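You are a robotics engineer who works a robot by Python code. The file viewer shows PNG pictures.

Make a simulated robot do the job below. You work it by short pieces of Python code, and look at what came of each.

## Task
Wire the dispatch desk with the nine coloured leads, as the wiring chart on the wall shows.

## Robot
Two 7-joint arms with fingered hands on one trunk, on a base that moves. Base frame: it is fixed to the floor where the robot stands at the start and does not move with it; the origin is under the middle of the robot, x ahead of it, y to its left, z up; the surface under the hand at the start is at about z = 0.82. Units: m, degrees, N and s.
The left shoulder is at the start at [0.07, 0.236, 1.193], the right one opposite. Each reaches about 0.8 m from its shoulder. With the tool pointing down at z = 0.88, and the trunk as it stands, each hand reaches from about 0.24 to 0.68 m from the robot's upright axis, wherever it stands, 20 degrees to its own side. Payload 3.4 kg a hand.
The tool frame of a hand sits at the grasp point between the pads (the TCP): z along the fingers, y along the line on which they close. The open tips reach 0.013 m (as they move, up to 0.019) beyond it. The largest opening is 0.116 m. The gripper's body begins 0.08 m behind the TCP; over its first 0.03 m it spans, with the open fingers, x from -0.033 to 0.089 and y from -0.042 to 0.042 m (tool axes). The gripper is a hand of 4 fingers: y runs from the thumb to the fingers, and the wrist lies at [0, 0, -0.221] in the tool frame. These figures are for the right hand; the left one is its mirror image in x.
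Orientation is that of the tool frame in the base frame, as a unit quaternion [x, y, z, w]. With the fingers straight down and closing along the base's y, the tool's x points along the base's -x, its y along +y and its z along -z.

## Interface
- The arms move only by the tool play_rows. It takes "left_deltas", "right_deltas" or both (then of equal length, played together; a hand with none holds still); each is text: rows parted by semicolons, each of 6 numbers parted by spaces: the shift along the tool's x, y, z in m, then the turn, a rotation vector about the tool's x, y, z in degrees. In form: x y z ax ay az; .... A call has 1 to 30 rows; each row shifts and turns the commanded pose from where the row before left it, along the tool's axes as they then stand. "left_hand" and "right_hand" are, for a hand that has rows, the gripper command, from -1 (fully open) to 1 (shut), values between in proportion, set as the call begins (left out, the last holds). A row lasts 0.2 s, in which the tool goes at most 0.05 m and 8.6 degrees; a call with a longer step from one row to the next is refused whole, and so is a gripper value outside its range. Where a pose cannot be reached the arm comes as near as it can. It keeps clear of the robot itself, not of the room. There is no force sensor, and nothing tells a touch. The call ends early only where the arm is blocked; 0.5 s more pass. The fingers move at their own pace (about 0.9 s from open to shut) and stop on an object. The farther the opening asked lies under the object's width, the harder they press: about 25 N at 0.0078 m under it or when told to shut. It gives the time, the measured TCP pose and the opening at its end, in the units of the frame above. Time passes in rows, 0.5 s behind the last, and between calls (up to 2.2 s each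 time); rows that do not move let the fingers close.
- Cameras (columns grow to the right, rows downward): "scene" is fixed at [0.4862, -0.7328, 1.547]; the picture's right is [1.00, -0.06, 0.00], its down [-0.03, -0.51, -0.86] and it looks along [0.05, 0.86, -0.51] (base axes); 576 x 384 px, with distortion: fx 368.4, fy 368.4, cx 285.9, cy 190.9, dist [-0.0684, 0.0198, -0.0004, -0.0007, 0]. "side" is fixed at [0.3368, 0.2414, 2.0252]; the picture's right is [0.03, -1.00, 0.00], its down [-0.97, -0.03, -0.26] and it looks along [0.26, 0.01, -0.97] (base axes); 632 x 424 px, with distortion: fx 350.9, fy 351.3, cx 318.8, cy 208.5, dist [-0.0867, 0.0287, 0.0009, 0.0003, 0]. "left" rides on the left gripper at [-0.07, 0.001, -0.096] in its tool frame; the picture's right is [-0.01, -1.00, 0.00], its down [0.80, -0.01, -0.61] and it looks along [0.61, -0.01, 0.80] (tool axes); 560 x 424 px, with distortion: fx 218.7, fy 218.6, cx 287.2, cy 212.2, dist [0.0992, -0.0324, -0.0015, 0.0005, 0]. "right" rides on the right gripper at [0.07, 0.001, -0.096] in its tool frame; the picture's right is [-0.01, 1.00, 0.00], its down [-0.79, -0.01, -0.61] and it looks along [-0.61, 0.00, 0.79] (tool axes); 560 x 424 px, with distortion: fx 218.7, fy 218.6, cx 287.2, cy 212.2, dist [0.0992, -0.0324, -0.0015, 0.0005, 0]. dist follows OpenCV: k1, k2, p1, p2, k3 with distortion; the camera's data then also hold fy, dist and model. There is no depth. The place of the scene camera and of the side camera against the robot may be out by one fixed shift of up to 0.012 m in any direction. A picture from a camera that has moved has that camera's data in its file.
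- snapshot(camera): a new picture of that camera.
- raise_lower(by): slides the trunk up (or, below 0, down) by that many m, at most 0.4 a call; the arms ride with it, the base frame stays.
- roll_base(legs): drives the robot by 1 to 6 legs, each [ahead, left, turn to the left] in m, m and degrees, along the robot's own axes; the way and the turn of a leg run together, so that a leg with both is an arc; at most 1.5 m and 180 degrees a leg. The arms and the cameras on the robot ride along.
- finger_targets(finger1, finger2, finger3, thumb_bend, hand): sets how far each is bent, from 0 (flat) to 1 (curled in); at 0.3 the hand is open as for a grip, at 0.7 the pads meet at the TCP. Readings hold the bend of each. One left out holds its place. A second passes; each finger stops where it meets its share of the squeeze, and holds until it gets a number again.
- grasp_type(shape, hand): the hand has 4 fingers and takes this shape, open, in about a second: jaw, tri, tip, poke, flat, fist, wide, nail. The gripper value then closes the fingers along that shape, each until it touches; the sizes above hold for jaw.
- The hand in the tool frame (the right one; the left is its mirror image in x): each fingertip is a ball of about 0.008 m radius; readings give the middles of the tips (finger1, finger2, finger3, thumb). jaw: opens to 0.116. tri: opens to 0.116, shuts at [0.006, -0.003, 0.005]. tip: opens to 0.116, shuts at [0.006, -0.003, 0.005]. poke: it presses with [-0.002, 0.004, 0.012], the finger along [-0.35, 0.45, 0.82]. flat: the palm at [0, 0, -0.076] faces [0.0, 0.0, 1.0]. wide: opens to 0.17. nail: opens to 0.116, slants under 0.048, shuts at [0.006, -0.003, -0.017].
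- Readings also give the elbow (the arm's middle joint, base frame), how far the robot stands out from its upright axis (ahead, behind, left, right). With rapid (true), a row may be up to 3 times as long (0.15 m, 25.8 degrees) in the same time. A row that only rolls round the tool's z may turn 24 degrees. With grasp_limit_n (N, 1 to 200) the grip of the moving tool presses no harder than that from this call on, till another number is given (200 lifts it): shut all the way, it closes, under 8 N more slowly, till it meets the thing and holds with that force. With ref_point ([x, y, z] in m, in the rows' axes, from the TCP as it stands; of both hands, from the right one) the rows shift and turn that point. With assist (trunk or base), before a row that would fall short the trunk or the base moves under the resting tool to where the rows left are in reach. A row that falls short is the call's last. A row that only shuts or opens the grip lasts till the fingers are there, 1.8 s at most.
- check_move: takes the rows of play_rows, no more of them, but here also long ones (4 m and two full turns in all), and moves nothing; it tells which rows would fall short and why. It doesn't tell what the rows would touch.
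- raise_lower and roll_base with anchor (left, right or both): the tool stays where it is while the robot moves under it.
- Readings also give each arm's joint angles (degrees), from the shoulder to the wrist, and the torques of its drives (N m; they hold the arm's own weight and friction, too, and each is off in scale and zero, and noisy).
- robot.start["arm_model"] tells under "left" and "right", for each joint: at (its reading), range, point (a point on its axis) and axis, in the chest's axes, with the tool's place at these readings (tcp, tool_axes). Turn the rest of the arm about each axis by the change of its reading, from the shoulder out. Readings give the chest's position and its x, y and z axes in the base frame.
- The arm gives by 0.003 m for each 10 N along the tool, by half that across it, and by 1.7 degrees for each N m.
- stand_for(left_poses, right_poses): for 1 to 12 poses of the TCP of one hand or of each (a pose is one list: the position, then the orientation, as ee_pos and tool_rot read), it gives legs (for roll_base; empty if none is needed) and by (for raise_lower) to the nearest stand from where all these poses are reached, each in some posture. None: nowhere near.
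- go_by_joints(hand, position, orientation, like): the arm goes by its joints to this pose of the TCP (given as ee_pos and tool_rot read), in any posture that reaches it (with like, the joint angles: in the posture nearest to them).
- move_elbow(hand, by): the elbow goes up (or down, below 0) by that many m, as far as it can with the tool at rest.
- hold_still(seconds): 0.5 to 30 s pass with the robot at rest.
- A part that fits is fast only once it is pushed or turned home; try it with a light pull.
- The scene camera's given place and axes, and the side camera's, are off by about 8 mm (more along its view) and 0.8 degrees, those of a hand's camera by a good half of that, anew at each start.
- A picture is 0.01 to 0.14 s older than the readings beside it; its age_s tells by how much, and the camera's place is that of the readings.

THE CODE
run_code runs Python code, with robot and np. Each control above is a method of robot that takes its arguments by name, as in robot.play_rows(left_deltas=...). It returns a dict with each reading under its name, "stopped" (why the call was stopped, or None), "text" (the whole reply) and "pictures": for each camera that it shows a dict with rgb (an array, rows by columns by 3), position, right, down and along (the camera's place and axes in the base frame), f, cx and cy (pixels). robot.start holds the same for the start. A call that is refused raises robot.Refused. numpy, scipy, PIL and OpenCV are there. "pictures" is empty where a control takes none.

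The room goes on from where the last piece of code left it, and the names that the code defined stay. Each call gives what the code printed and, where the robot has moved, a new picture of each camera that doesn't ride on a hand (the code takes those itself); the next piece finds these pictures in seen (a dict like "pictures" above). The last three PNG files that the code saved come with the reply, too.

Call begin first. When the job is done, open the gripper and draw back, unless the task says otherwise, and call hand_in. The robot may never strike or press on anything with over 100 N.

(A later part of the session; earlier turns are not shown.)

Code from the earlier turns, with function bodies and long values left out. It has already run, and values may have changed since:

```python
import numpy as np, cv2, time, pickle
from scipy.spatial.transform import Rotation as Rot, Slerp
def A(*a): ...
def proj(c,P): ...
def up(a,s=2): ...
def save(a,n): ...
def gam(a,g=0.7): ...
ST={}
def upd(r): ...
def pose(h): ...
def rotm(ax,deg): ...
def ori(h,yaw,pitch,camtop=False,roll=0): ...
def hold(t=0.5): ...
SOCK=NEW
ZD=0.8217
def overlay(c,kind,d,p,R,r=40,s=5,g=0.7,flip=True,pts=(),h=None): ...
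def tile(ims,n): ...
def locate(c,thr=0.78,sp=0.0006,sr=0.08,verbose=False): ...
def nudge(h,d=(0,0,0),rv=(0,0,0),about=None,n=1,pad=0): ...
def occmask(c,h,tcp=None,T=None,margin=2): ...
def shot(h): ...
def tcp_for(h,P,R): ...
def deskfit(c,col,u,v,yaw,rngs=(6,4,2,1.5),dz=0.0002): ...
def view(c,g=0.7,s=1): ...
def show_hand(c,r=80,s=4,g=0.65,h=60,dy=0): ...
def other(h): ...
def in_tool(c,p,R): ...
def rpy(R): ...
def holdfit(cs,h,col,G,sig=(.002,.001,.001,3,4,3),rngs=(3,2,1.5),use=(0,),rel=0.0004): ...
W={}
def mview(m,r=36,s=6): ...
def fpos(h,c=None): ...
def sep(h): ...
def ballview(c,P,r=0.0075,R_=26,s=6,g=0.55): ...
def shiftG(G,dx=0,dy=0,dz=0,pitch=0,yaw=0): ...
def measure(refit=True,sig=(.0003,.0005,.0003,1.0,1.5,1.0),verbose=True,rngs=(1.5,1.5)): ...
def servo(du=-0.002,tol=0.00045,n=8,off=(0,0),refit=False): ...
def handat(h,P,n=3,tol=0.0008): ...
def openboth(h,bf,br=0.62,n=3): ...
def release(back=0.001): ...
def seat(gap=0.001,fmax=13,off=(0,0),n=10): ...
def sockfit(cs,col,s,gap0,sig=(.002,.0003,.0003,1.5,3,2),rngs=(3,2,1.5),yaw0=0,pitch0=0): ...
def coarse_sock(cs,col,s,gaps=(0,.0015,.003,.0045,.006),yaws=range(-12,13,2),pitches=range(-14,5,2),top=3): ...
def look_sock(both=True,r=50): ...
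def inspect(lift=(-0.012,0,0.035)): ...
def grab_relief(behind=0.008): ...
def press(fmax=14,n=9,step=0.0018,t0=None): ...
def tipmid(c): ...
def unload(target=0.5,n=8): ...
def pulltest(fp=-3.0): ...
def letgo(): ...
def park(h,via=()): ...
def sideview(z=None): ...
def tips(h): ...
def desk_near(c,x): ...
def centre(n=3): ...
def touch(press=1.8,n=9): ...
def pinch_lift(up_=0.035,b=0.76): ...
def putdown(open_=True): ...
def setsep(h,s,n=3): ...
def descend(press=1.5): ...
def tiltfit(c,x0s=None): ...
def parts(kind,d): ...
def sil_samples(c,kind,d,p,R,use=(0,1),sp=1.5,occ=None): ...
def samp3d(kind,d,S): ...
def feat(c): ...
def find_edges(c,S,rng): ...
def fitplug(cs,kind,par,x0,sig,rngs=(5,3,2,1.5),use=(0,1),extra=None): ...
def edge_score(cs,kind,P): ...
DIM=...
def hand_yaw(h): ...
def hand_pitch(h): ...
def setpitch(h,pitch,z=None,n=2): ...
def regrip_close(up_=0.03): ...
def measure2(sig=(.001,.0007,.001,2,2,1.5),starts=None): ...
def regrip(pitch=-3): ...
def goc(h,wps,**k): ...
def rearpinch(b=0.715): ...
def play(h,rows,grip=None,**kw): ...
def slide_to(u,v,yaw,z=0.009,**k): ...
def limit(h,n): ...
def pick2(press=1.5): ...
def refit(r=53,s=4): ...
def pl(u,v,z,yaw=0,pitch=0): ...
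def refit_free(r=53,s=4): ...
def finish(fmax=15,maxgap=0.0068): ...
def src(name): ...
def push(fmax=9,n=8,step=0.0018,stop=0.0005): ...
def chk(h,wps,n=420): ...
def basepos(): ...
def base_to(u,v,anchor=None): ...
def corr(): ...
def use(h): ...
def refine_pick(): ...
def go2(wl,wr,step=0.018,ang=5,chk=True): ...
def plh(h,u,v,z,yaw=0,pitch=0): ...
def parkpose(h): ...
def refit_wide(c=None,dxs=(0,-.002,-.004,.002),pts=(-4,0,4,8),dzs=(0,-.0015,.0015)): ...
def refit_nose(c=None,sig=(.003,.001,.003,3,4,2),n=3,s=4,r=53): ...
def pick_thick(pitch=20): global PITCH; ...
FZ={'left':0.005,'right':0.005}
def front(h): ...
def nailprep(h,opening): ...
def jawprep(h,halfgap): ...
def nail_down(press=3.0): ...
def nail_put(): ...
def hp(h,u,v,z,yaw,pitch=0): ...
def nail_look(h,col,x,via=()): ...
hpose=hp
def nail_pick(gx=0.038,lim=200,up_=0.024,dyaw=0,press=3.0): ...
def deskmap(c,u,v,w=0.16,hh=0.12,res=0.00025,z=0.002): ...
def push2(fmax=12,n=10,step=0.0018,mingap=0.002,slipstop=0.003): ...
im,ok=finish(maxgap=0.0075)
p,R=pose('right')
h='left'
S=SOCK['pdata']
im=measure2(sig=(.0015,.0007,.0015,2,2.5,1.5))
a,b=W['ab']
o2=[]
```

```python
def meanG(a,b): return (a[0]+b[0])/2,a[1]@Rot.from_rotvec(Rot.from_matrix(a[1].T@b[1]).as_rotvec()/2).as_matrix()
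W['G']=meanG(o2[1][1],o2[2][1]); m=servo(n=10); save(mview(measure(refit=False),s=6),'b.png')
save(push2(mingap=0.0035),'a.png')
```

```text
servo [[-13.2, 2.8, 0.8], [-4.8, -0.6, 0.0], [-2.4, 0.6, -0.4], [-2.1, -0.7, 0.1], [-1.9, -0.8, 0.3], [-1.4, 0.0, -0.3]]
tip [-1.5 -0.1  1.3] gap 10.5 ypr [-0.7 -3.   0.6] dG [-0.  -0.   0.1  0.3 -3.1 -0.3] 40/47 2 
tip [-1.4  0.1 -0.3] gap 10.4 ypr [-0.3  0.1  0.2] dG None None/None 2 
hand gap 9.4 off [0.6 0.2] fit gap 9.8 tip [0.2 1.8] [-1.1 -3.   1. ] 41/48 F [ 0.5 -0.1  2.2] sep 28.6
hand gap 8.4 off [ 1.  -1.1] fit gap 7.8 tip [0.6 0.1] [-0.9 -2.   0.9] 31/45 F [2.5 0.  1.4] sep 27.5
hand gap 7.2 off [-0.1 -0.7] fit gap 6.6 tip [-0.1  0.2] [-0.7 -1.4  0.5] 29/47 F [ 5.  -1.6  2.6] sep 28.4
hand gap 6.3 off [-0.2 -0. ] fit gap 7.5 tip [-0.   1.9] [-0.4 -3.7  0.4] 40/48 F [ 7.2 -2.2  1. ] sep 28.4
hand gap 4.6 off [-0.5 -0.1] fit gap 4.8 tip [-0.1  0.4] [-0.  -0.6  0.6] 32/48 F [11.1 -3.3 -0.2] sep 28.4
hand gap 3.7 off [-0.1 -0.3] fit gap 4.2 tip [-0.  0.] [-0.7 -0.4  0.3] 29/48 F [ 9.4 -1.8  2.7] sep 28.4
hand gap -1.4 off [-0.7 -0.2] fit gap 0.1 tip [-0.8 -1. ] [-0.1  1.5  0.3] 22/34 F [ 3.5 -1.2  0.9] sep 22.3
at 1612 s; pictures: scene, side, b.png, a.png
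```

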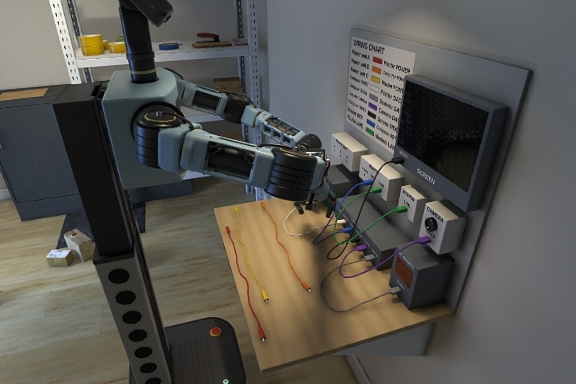

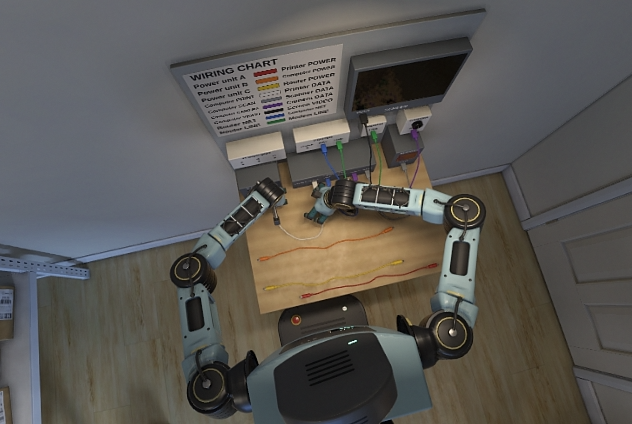

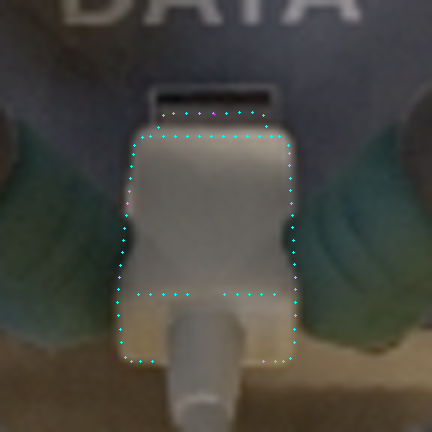

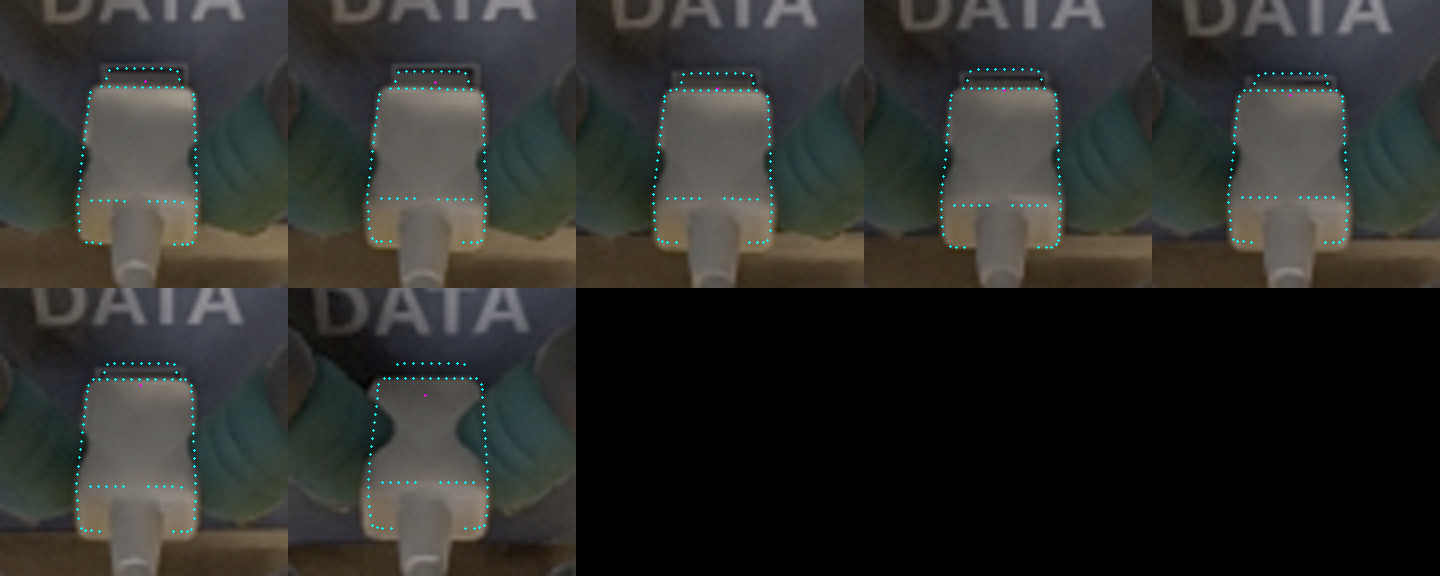

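```python
im,ok=finish(maxgap=0.0075); print(ok); save(im,'a.png'); save(view(shot('right')),'b.png')
```

```text
in socket: gap 0.4 ypr [-1.1 -4.3  0.6] {'n': 72, 'good': 52, 'med': 0.15} 0.72
relief: tipmid [-36.2   0.2  -1.6] sep 15.3
centred: tipmid [-36.    0.5  -0.6] sep 15.3
  press tipmid [-35.6   0.4  -0.1] F [ 5.2 -1.3 -1.5] sep 15.3
  press tipmid [-35.3  -0.1  -0.1] F [10.6 -2.9 -1.8] sep 15.3
  press tipmid [-33.7   0.3   0.1] F [13.4 -1.8 -0.6] sep 15.3
  press tipmid [-33.5  -0.1   0. ] F [16.7 -2.9 -2.4] sep 15.3
pull: u -34.2 -> -34.4 at F -3.4
pressed again: u -33.8 F 12.0
in socket: gap -0.6 ypr [-1.3  2.8 -0.1] {'n': 58, 'good': 41, 'med': 0.3} 0.68
True
at 1628 s; pictures: scene, side, a.png, b.png
```

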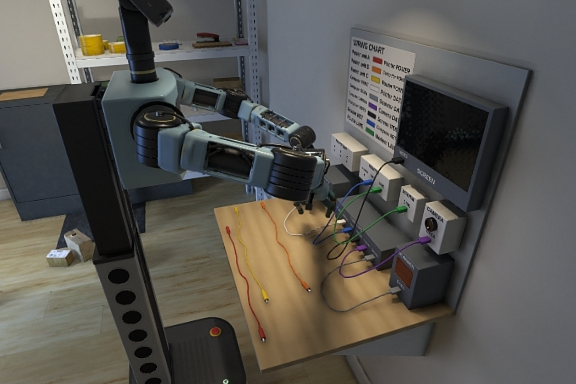

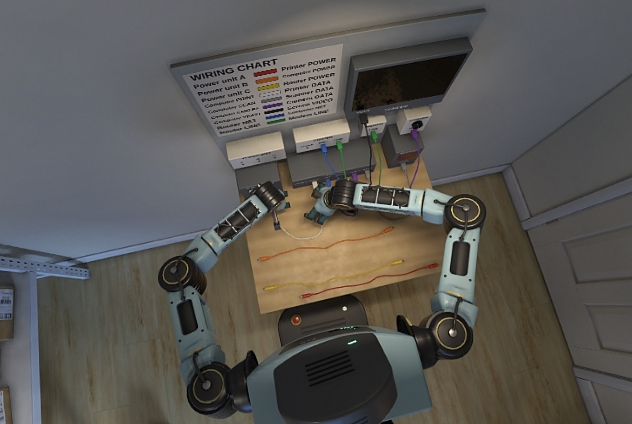

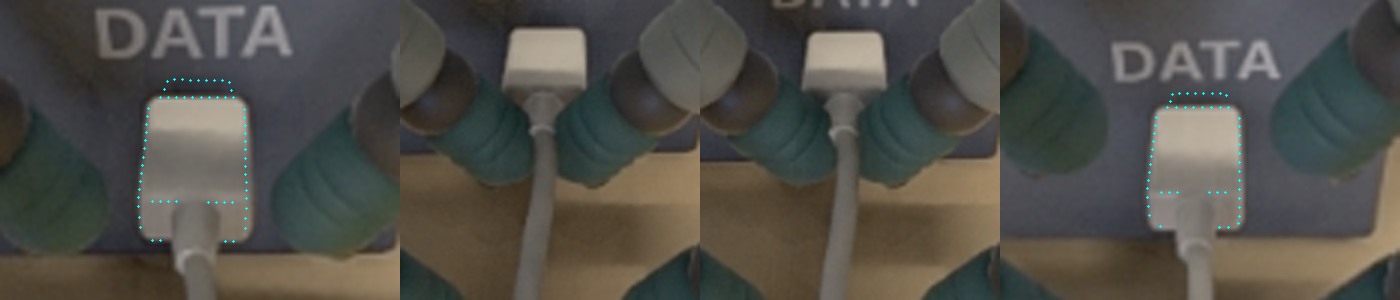

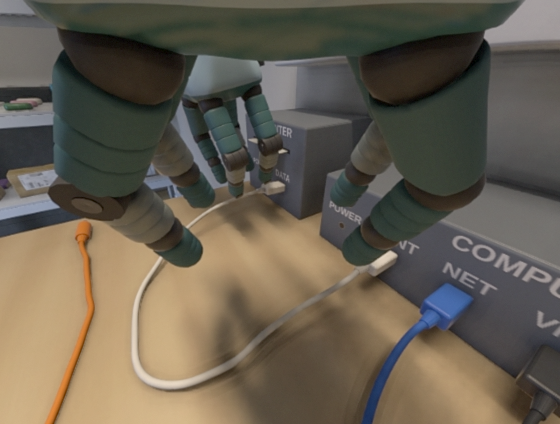

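```python
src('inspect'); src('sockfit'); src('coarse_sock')
p,R=pose('left'); goc('left',[(p+A(-0.02,0.02,0.03),R),(A(0.25,0.38,0.98),ori('left',20,10))])
o='right'; goc(o,[(A(0.335,0.15,0.895),ori(o,72,30))],step=0.012,ang=5); hold(); b=locate(shot(o)); print(b['labels'],b['position'])
def zoom(c,P,r=40,s=8,g=0.6,hh=None):
    q=proj(c,P); hh=hh or r; x0=int(np.clip(q[0]-r,0,560-2*r)); y0=int(np.clip(q[1]-hh,0,424-2*hh)); return up(gam(c['rgb'][y0:y0+2*hh,x0:x0+2*r],g),s)[::-1,::-1]
save(np.hstack([view(b),zoom(b,S-A(0.01,0,0),r=26,s=8)[:424] if False else cv2.resize(zoom(b,S-A(0.01,0,0),r=26,s=8),(424,424)),cv2.resize(overlay(b,'usb',DIM['usb'],S,np.eye(3),r=26,s=8,g=0.6),(424,424))]),'a.png')
```

```text
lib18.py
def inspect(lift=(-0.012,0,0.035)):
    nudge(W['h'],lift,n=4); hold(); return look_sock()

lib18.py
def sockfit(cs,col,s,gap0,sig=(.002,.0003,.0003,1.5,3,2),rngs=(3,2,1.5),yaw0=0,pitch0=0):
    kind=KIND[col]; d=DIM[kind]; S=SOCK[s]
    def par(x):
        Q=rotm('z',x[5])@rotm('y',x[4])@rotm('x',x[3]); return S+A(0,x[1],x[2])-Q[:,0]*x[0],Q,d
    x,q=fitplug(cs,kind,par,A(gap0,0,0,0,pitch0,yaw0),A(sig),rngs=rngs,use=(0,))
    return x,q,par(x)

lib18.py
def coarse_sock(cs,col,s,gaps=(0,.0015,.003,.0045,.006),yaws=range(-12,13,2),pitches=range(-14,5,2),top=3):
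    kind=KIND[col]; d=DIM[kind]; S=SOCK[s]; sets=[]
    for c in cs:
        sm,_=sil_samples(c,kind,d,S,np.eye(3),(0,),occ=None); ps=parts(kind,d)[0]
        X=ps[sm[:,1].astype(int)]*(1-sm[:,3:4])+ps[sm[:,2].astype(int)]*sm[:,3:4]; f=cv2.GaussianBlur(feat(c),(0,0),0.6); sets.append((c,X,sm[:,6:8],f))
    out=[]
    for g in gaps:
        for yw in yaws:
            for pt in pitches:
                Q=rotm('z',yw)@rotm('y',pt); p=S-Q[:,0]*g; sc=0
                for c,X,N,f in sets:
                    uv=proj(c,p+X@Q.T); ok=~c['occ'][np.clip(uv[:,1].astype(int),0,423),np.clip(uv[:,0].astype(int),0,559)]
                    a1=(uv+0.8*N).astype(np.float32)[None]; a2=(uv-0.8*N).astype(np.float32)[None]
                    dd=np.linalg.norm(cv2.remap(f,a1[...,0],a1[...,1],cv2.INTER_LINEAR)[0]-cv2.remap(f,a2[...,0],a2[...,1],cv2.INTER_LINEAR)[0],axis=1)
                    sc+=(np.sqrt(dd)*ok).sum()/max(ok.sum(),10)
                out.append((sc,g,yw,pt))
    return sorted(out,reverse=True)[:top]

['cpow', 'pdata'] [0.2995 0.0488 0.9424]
at 1633 s; pictures: scene, side, a.png
```

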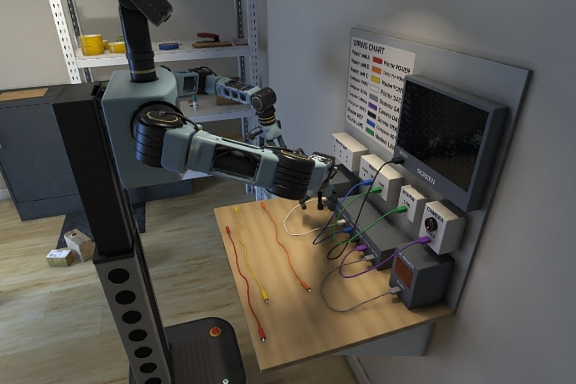

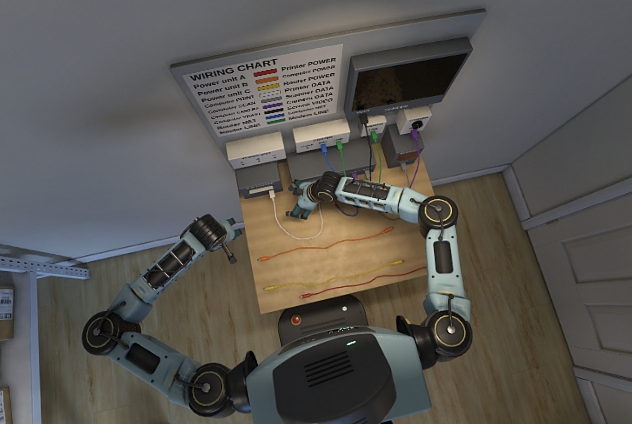

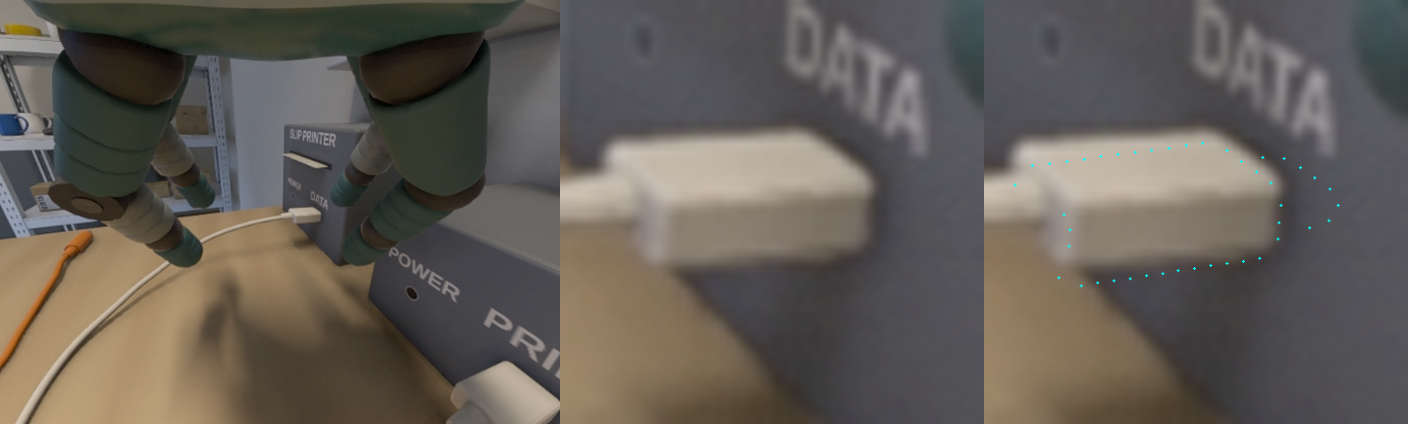

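```python
x,q,P=sockfit([b],'white','pdata',0,sig=(.002,.001,.001,1.5,4,2),pitch0=3); print((x[:3]*1e3).round(1),x[3:].round(1),q)
goc(o,[(A(0.30,0.085,0.915),ori(o,58,22))],step=0.015,ang=5)
h='left'; use(h); FZ[h]=0.005
goc(h,[hpose(h,0.30,0.26,0.93,0,15),hpose(h,S[0]-0.037,S[1],S[2]+0.03,0,15)]); hold()
W['sp']=P; ims=grab_relief(); ims+=press(fmax=16,n=11); save(tile(ims,5),'a.png')
```

```text
[0.2 0.3 1.1] [ 0.7  3.6 -0.4] {'n': 46, 'good': 41, 'med': 0.13}
relief: tipmid [-34.9   1.    4.6] sep 17.7
centred: tipmid [-34.6  -0.5   0.7] sep 17.7
  press tipmid [-34.3  -0.2   0.3] F [ 3.4 -0.7 -0.2] sep 17.7
  press tipmid [-33.9  -0.4  -0.1] F [ 7.  -1.7 -0.9] sep 17.7
  press tipmid [-33.2  -0.6  -0.3] F [11.3 -2.2 -0.1] sep 17.7
  press tipmid [-33.6  -1.   -0.8] F [12.7 -1.7  1.5] sep 16.8
  press tipmid [-33.   -0.9  -0.3] F [18.8 -3.3 -0.1] sep 16.8
at 1644 s; pictures: scene, side, a.png
```

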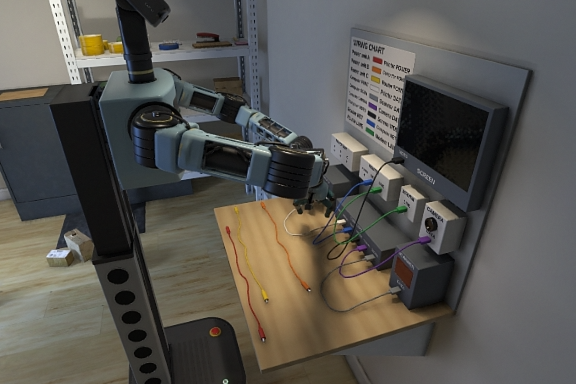

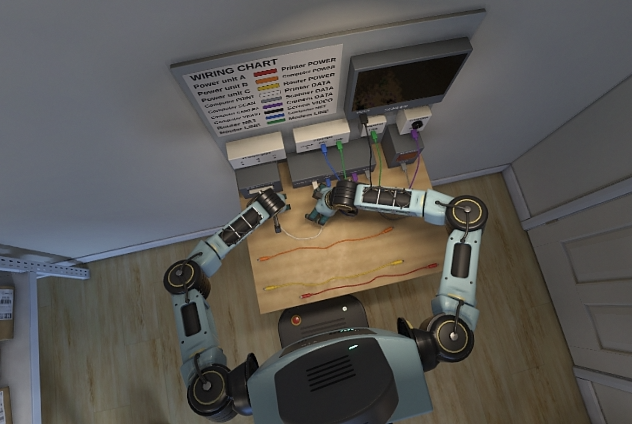

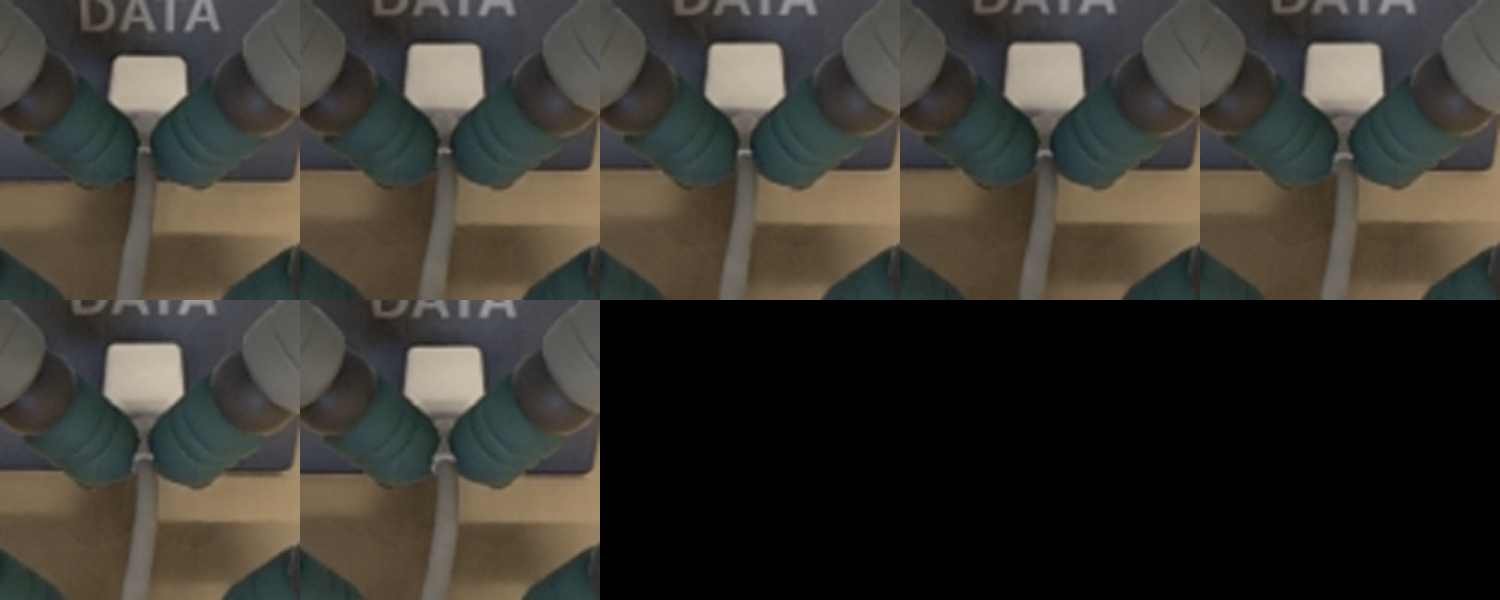

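```python
pulltest(); letgo(); nudge(h,(-0.004,0,0.033),n=4); hold(); im=look_sock(both=False)
p,R=pose('left'); goc('left',[(p+A(-0.02,0.02,0.03),R),(A(0.25,0.38,0.98),ori('left',20,10))])
goc(o,[(A(0.335,0.15,0.895),ori(o,72,30))],step=0.012,ang=5); hold(); b=locate(shot(o))
x,q,P=sockfit([b],'white','pdata',0,sig=(.002,.001,.001,1.5,4,2),pitch0=1); print((x[:3]*1e3).round(1),x[3:].round(1),q)
save(np.hstack([cv2.resize(im,(424,424)),cv2.resize(overlay(b,'usb',DIM['usb'],S,np.eye(3),r=26,s=8,g=0.6),(424,424))]),'a.png')
```

```text
pull: u -33.9 -> -34.4 at F -3.4
pressed again: u -33.3 F 12.0
in socket: gap 0.4 ypr [-0.6 -2.6 -0. ] {'n': 59, 'good': 45, 'med': 0.2} 0.75
[0.6 0.1 0.4] [ 1.  -2.8  0.1] {'n': 48, 'good': 43, 'med': 0.19}
at 1657 s; pictures: scene, side, a.png
```

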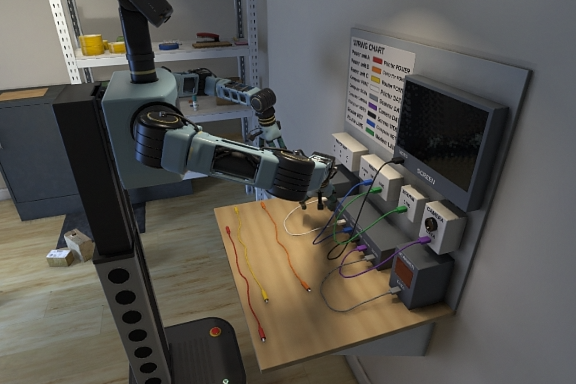

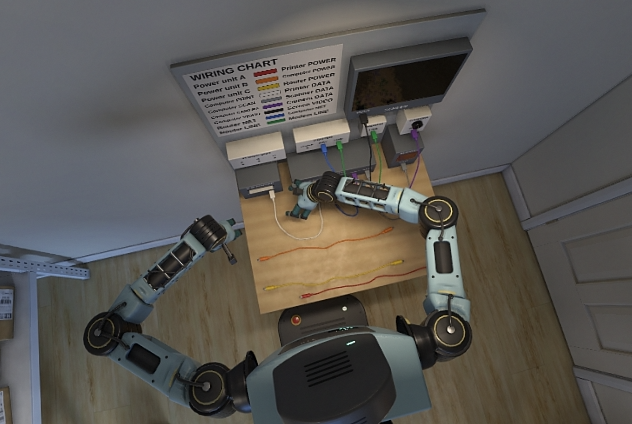

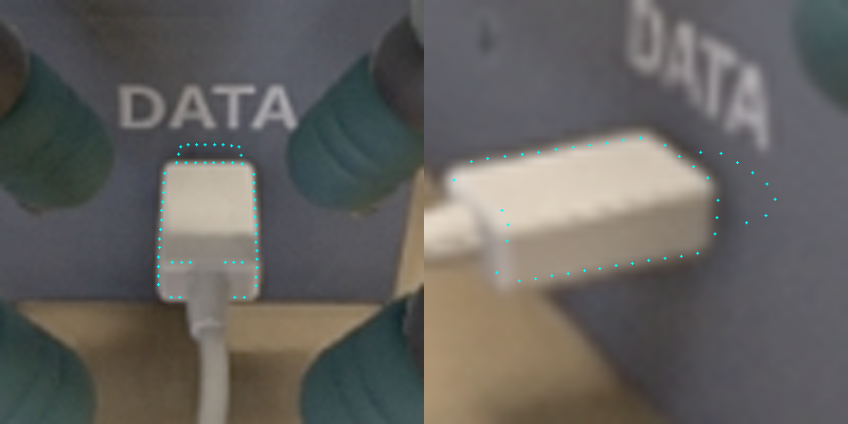

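```python
code='''
def centre2(gx,n=3):
    h=W['h']
    for i in range(n):
        c=shot(h); best=None; a=rotm('z',W['x'][2])
        for al in(0,-0.003,0.003):
            x,q,P=deskfit(c,W['col'],W['x'][0]+a[0,0]*al,W['x'][1]+a[1,0]*al,W['x'][2],rngs=(3,2,1.5)); sc=edge_score([c],'bar',[P])
            if best is None or sc>best[0]: best=(sc,x,P)
        sc,x,(p,R,d)=best; T=(fpos(h,c)-p)@R; W['x']=x[:3]; print('centre: tips in plug',(T*1e3).round(1),'yaw %.1f'%x[2],round(sc,2))
        e=A(-gx-T[0],-T[1],0)
        if (abs(e[0])<0.001 and abs(e[1])<0.001) or sc<0.45 or i==n-1: break
        nudge(h,R@e*0.85,pad=1)
def nail_pick(gx=0.0333,lim=200,up_=0.024,dyaw=0,press=3.0):
    h=W['h']; x=W['x'].copy(); a=rotm('z',x[2])[:,0]
    def gp(dz):
        R=ori(h,x[2]+dyaw,0); return tcp_for(h,A(x[0],x[1],ZD+0.0085+dz)-a*gx,R),R
    goc(h,[gp(0.02)],step=0.02); goc(h,[gp(0.003)],step=0.006); hold()
    centre2(gx,4); nail_down(press); centre2(gx,1)
    c0=shot(h); x=W['x']; W['G']=in_tool(c0,A(x[0],x[1],ZD+0.0058),rotm('z',x[2]))
    play(h,[np.zeros(6)],grip=1,grasp_limit_n=lim); hold(1.0); c1=shot(h); print('shut',ST[h+'_fingertips'])
    nudge(h,(0,0,up_),n=4); hold(); c2=shot(h); print('lifted',ST[h+'_fingertips'])
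    return np.hstack([show_hand(c,60,4,h=60,dy=0) for c in(c0,c1,c2)])
def zoom(c,P,r=40,s=8,g=0.6,hh=None):
    q=proj(c,P); hh=hh or r; x0=int(np.clip(q[0]-r,0,560-2*r)); y0=int(np.clip(q[1]-hh,0,424-2*hh)); return up(gam(c['rgb'][y0:y0+2*hh,x0:x0+2*r],g),s)[::-1,::-1]
'''
open('lib51.py','w').write(code); exec(code)
goc('right',[(A(0.27,0.09,0.96),ori('right',45,15)),(A(0.2,-0.05,1.0),ori('right',-20,5))])
for h in('left','right'): nailprep(h,0.0216)
im1=nail_look('right','orange',A(0.186,-0.161,-79))
im2=nail_look('left','orange',A(0.18,0.313,90))
save(np.vstack([im1,im2]),'a.png')
```

```text
refined 0.85 [  0.1863  -0.1558 -77.7678] {'n': 76, 'good': 67, 'med': 0.12}
refined 0.94 [ 0.1808  0.3065 88.6943] {'n': 81, 'good': 81, 'med': 0.12}
at 1674 s; pictures: scene, side, a.png
```

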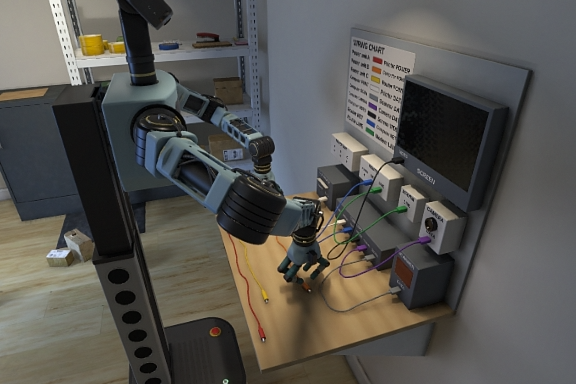

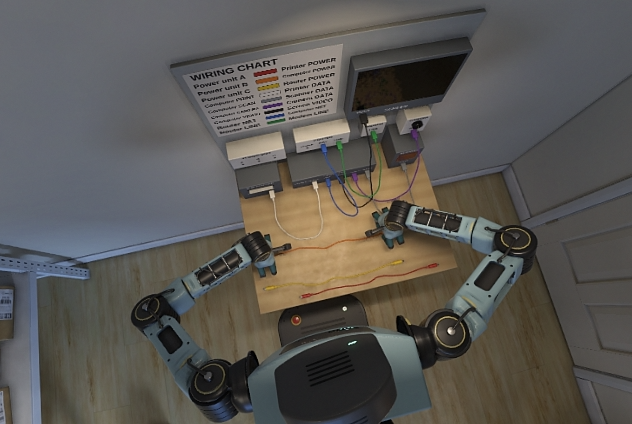

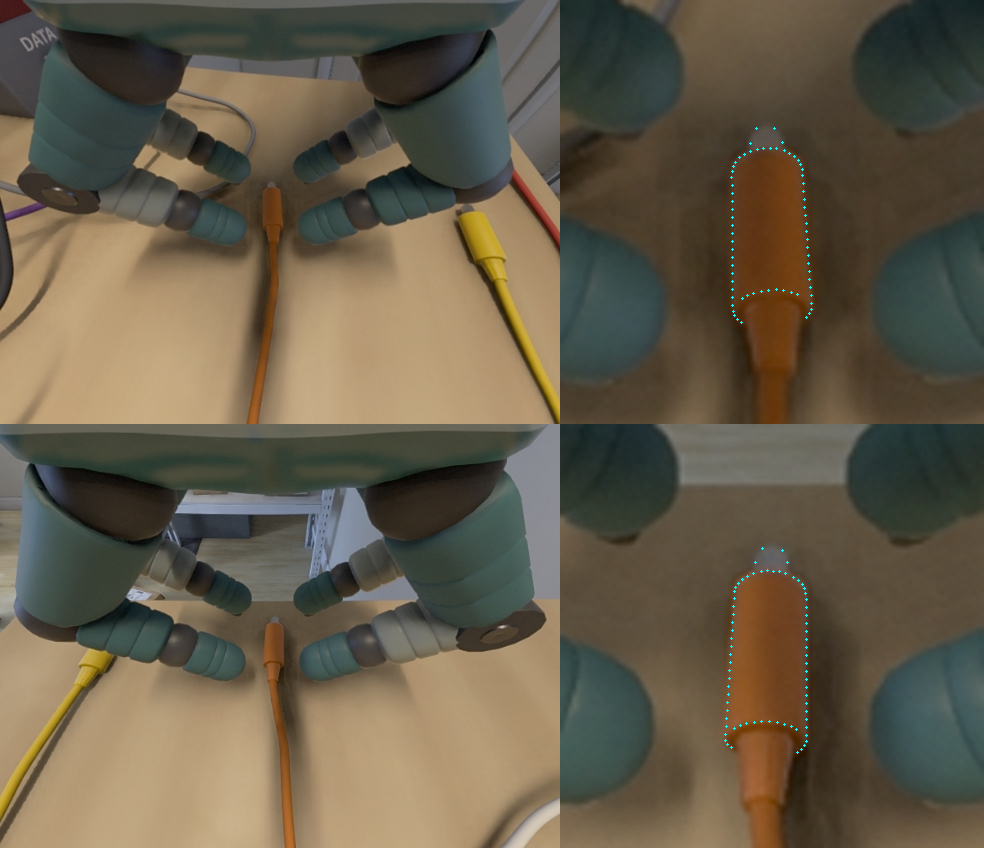

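```python
use('right'); im1=nail_pick(dyaw=-1)
use('left'); W['look']=shot('left'); refine_pick(); im2=nail_pick(dyaw=3)
save(np.vstack([im1,im2]),'a.png')
```

```text
centre: tips in plug [-34.1   0.3   6.6] yaw -78.1 0.82
touch: z 6.1 [ 1.3 -0.5 -5.8]
centre: tips in plug [-32.8  -0.4   0.3] yaw -78.3 0.84
shut [[0.0188, 0.0069, -0.0192], [-0.0188, 0.0058, -0.0186], [-0.0192, -0.006, -0.0194], [0.0193, -0.0037, -0.0192]]
lifted [[0.02, 0.0064, -0.0178], [-0.0187, 0.0059, -0.0176], [-0.0191, -0.0058, -0.0183], [0.0185, -0.0051, -0.018]]
refined 0.92 [ 0.1849  0.3049 89.2467] {'n': 82, 'good': 79, 'med': 0.13}
centre: tips in plug [-32.9   0.4   4.7] yaw 89.3 0.88
touch: z 7.9 [ 0.1 -0.7 -3.5]
centre: tips in plug [-32.5   0.9   2. ] yaw 89.5 0.85
shut [[-0.0186, 0.0067, -0.0186], [0.0186, 0.0068, -0.0179], [0.0196, -0.0062, -0.0195], [-0.0189, -0.0054, -0.0179]]
lifted [[-0.0193, 0.0066, -0.018], [0.0186, 0.0068, -0.0179], [0.0188, -0.0072, -0.0184], [-0.0189, -0.0054, -0.0179]]
at 1693 s; pictures: scene, side, a.png
```

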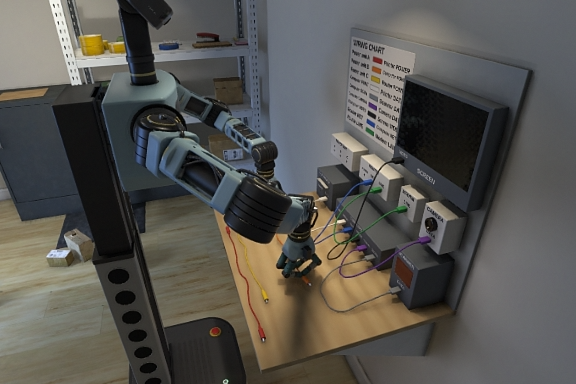

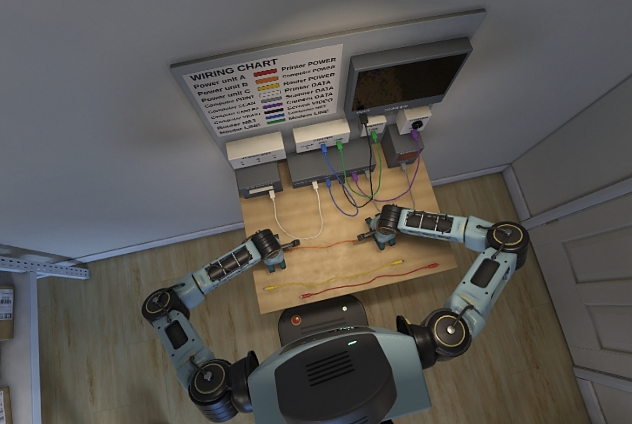

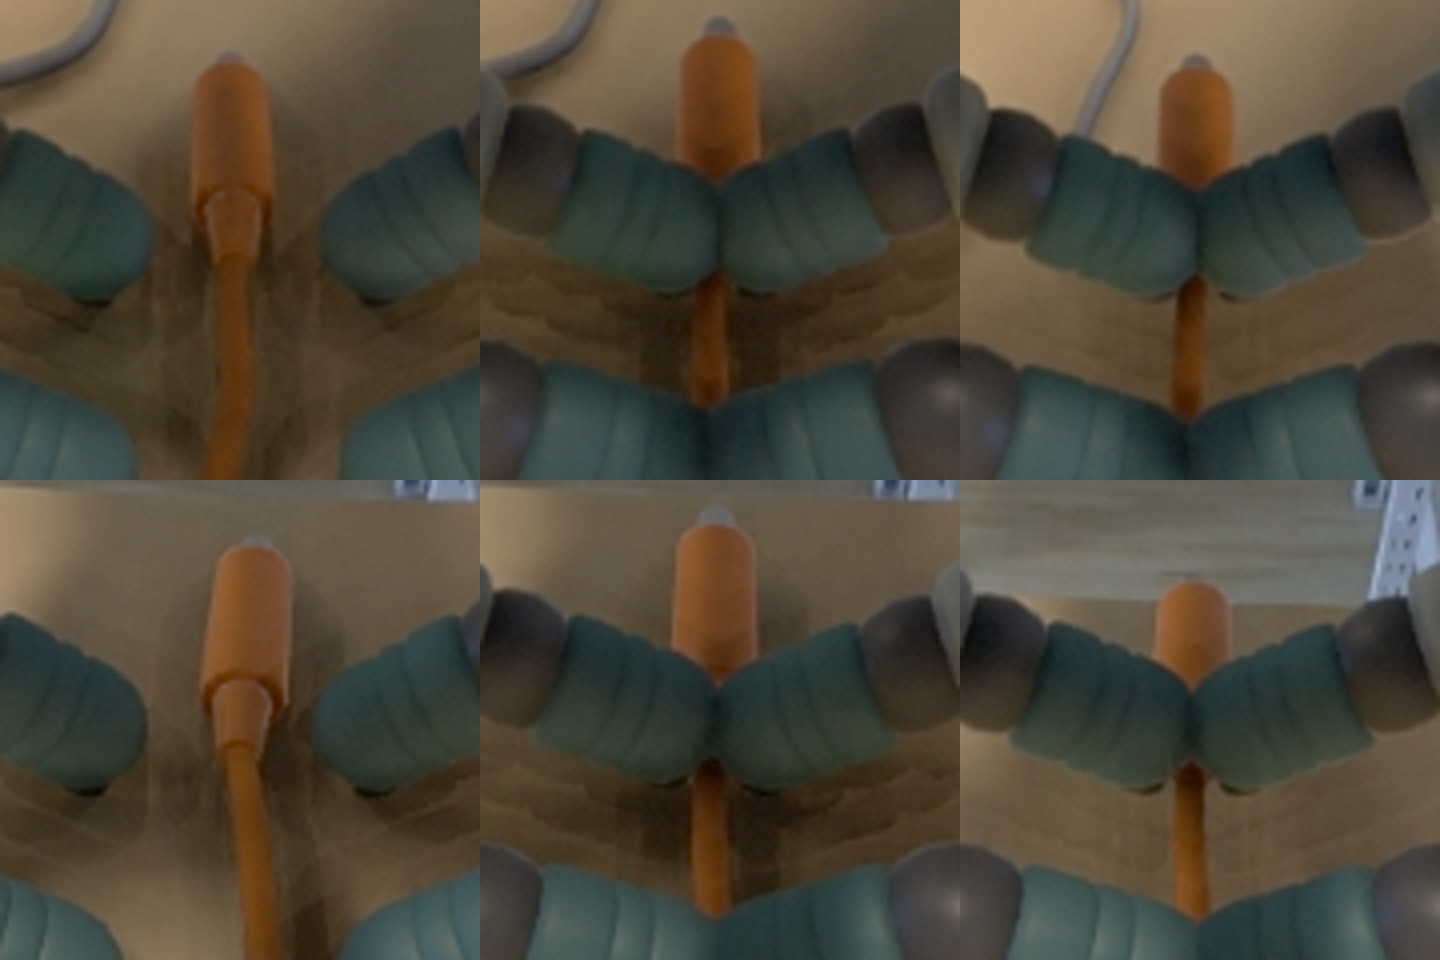

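```python
code='''
def nominalG(h,gx=0.033,dz=-0.0065):
    Rh=ori(h,0,0); return front(h)+Rh.T@A(gx,0,dz),Rh.T.copy()
def barfit(cs,G,starts,sig=(.0015,.001,.0015,1,4,3),rngs=(3,2,1.5),use=(0,1)):
    h,col=W['h'],W['col']; out=[]
    for st in starts:
        G1,q,P=holdfit(cs,h,col,shiftG(G,**st),sig=sig,rngs=rngs,use=use); out.append((edge_score(cs,'bar',P),G1,q,P))
    return max(out,key=lambda o:o[0])
def two(starts=None,sig=(.0015,.001,.0015,1,4,3),keep=True):
    h=W['h']; S=SOCK[W['s']]; a=locate(shot(h)); b=locate(shot(other(h))); b['occ']=b['occ']|occmask(b,h,a['tcp'],a['tips'],margin=0)
    sc,G,q,P=barfit([a,b],W['G'],starts or [dict(dz=dz,pitch=pt) for dz in(0,-.002,.002) for pt in(0,-6,6)],sig=sig); p,R,d=P[0]
    tip=p+R[:,0]*d[3]-S; T=(fpos(h,a)-p)@R
    print('two %.2f'%sc,'tip',(tip*1e3).round(1),'gap %.1f'%((S[0]-p[0])*1e3),'yaw,pitch',rpy(R)[:2],'tips in plug',(T*1e3).round(1),'%d/%d'%(q['good'],q['n']),len(a['labels']),len(b['labels']),'rel',q['dx'][6:])
    if keep: W['G']=G
    W['ab']=(a,b); W['tw']=dict(tip=tip,R=R,p=p,T=T,sc=sc,G=G,gap=S[0]-p[0])
    return np.hstack([overlay(a,'bar',d,*P[0][:2],r=30,s=6,pts=[S],g=0.6),overlay(b,'bar',d,*P[1][:2],r=30,s=6,g=0.6,pts=[S])])
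'''
open('lib52.py','w').write(code); exec(code)
for h in('left','right'): use(h); W['G']=nominalG(h)
W['s']='cpow'; S=SOCK['cpow']; h='right'
go2([plh('left',0.185,0.30,0.89,88),plh('left',0.20,0.33,0.94,55),plh('left',0.25,0.35,0.94,10),plh('left',0.30,0.33,0.92,-25)],
    [plh('right',0.18,-0.13,0.89,-78),plh('right',0.20,-0.02,0.95,-45),plh('right',0.27,0.10,0.94,-10),plh('right',0.345,0.118,0.895,0)],step=0.018)
go2([hpose('left',0.325,0.255,0.885,-62,8)],[pl(S[0]-0.022,S[1],S[2]+0.003)],step=0.012)
print(ST['left_fingertips'],ST['right_fingertips'])
im=two(); a,b=W['ab']; save(np.hstack([view(a),view(b)]),'b.png'); save(im,'a.png')
```

```text
[[-0.0185, 0.0066, -0.0168], [0.0186, 0.0068, -0.0179], [0.0188, -0.0072, -0.0184], [-0.0188, -0.0052, -0.0168]] [[0.0189, 0.0076, -0.0174], [-0.0187, 0.0059, -0.0176], [-0.0191, -0.0058, -0.0183], [0.0189, -0.0047, -0.0169]]
two 0.48 tip [-12.9   0.2   5.2] gap 21.6 yaw,pitch [0.8 2.9] tips in plug [-32.6   0.    1.6] 17/37 3 0 rel [-0.1 -0.1  0. ]
at 1702 s; pictures: scene, side, b.png, a.png
```

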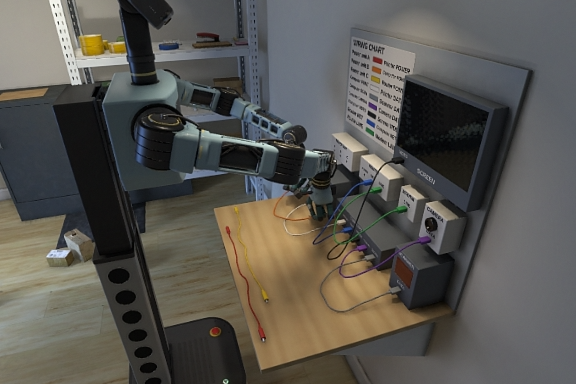

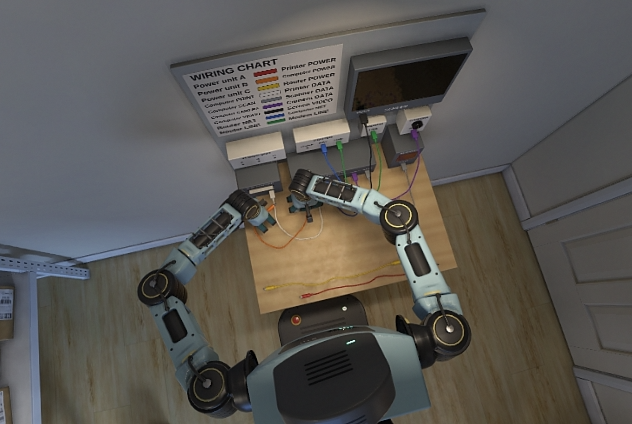

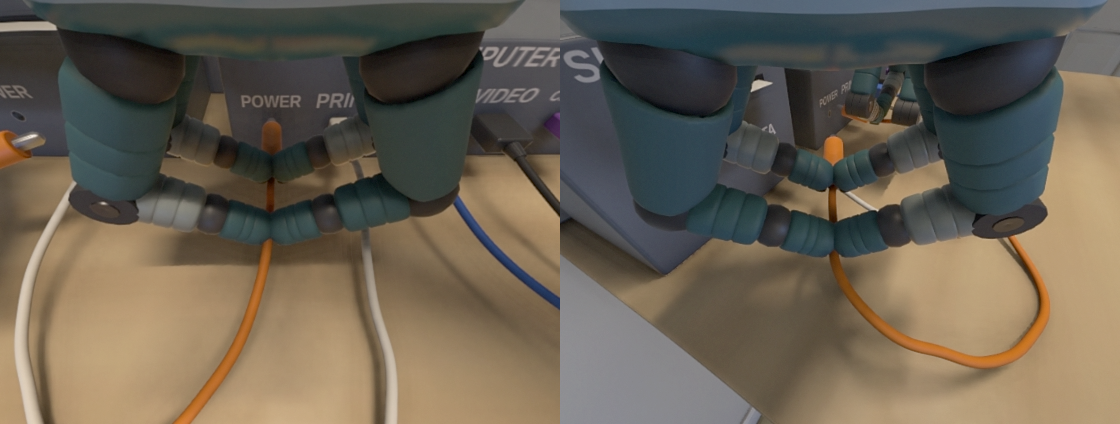

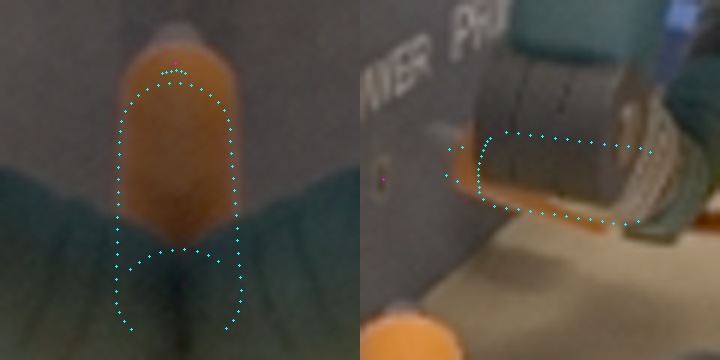

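```python
P0=fpos('right'); print(P0)
go2([hpose('left',0.322,0.262,0.885,-82,5)],[hpose('right',0.295,0.118,0.898,0,0)],step=0.012)
W['G']=shiftG(nominalG('right'),pitch=-10,dz=0.002)
im=two(starts=[dict(dz=dz,pitch=pt) for dz in(0,-.002,.002) for pt in(0,-5,5)]); a,b=W['ab']; save(np.hstack([view(a),view(b)]),'b.png'); save(im,'a.png')
```

```text
[0.349  0.1169 0.8611]
two 0.91 tip [-64.2   0.7  45.6] gap 72.8 yaw,pitch [-0.8 -7.4] tips in plug [-35.8  -0.2   5.4] 63/70 3 0 rel [ 0.1  0.1 -0.2]
at 1705 s; pictures: scene, side, b.png, a.png
```

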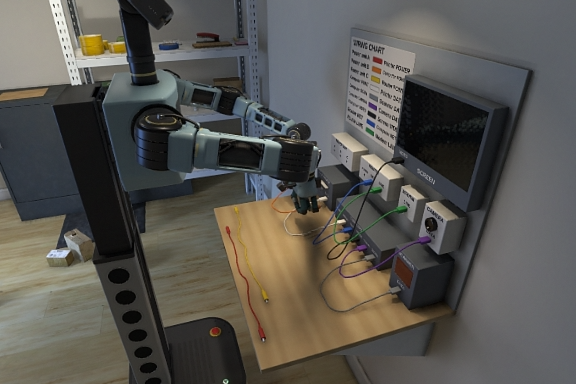

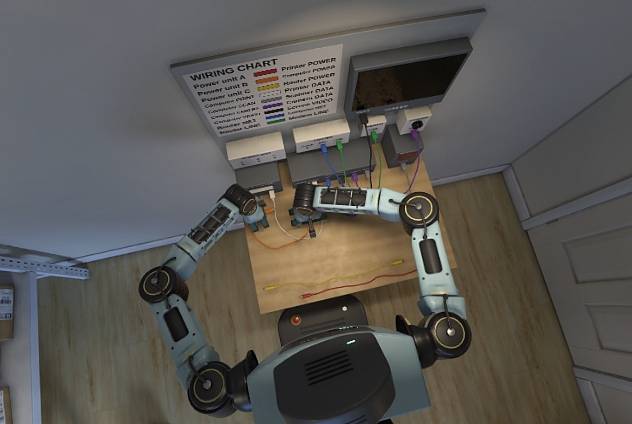

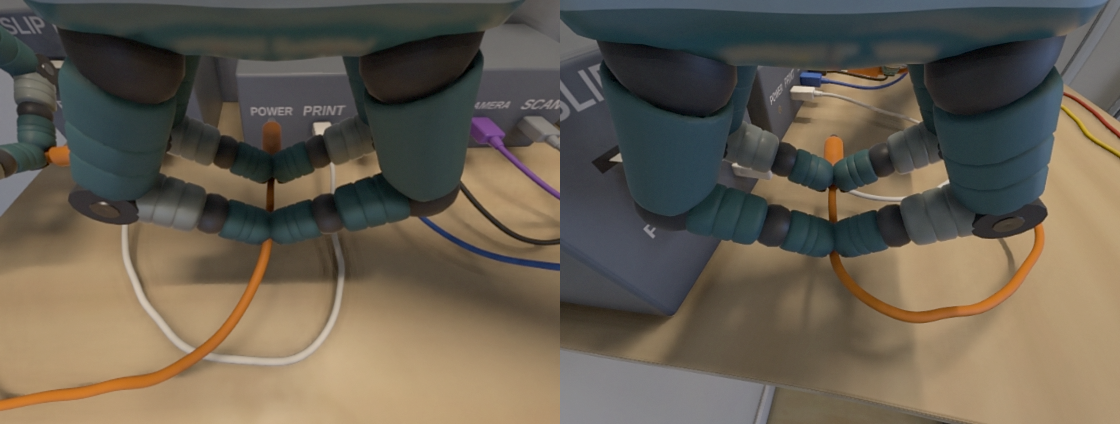

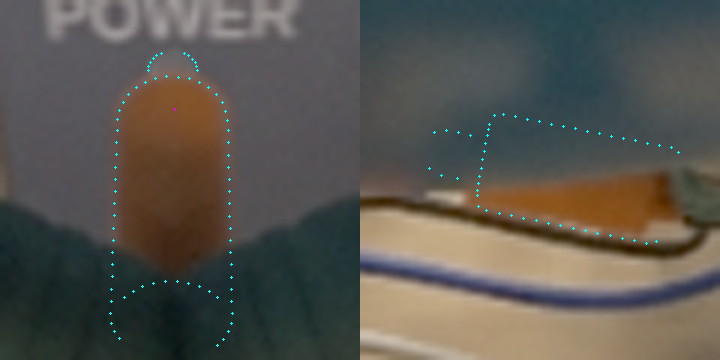

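```python
go2([hpose('left',0.322,0.262,0.885,-76,13)],[None],step=0.012)
im=two(starts=[dict(dz=dz,pitch=pt,dx=dx) for dz in(0,-.0015) for pt in(0,-3) for dx in(0,.002)]); a,b=W['ab']; save(np.hstack([view(a),view(b)]),'b.png'); save(im,'a.png')
```

```text
two 0.96 tip [-63.1   0.7  45. ] gap 71.7 yaw,pitch [-1.  -6.5] tips in plug [-36.8  -0.3   5.3] 92/105 3 0 rel [ 0.3 -0.1  0.6]
at 1706 s; pictures: scene, side, b.png, a.png
```

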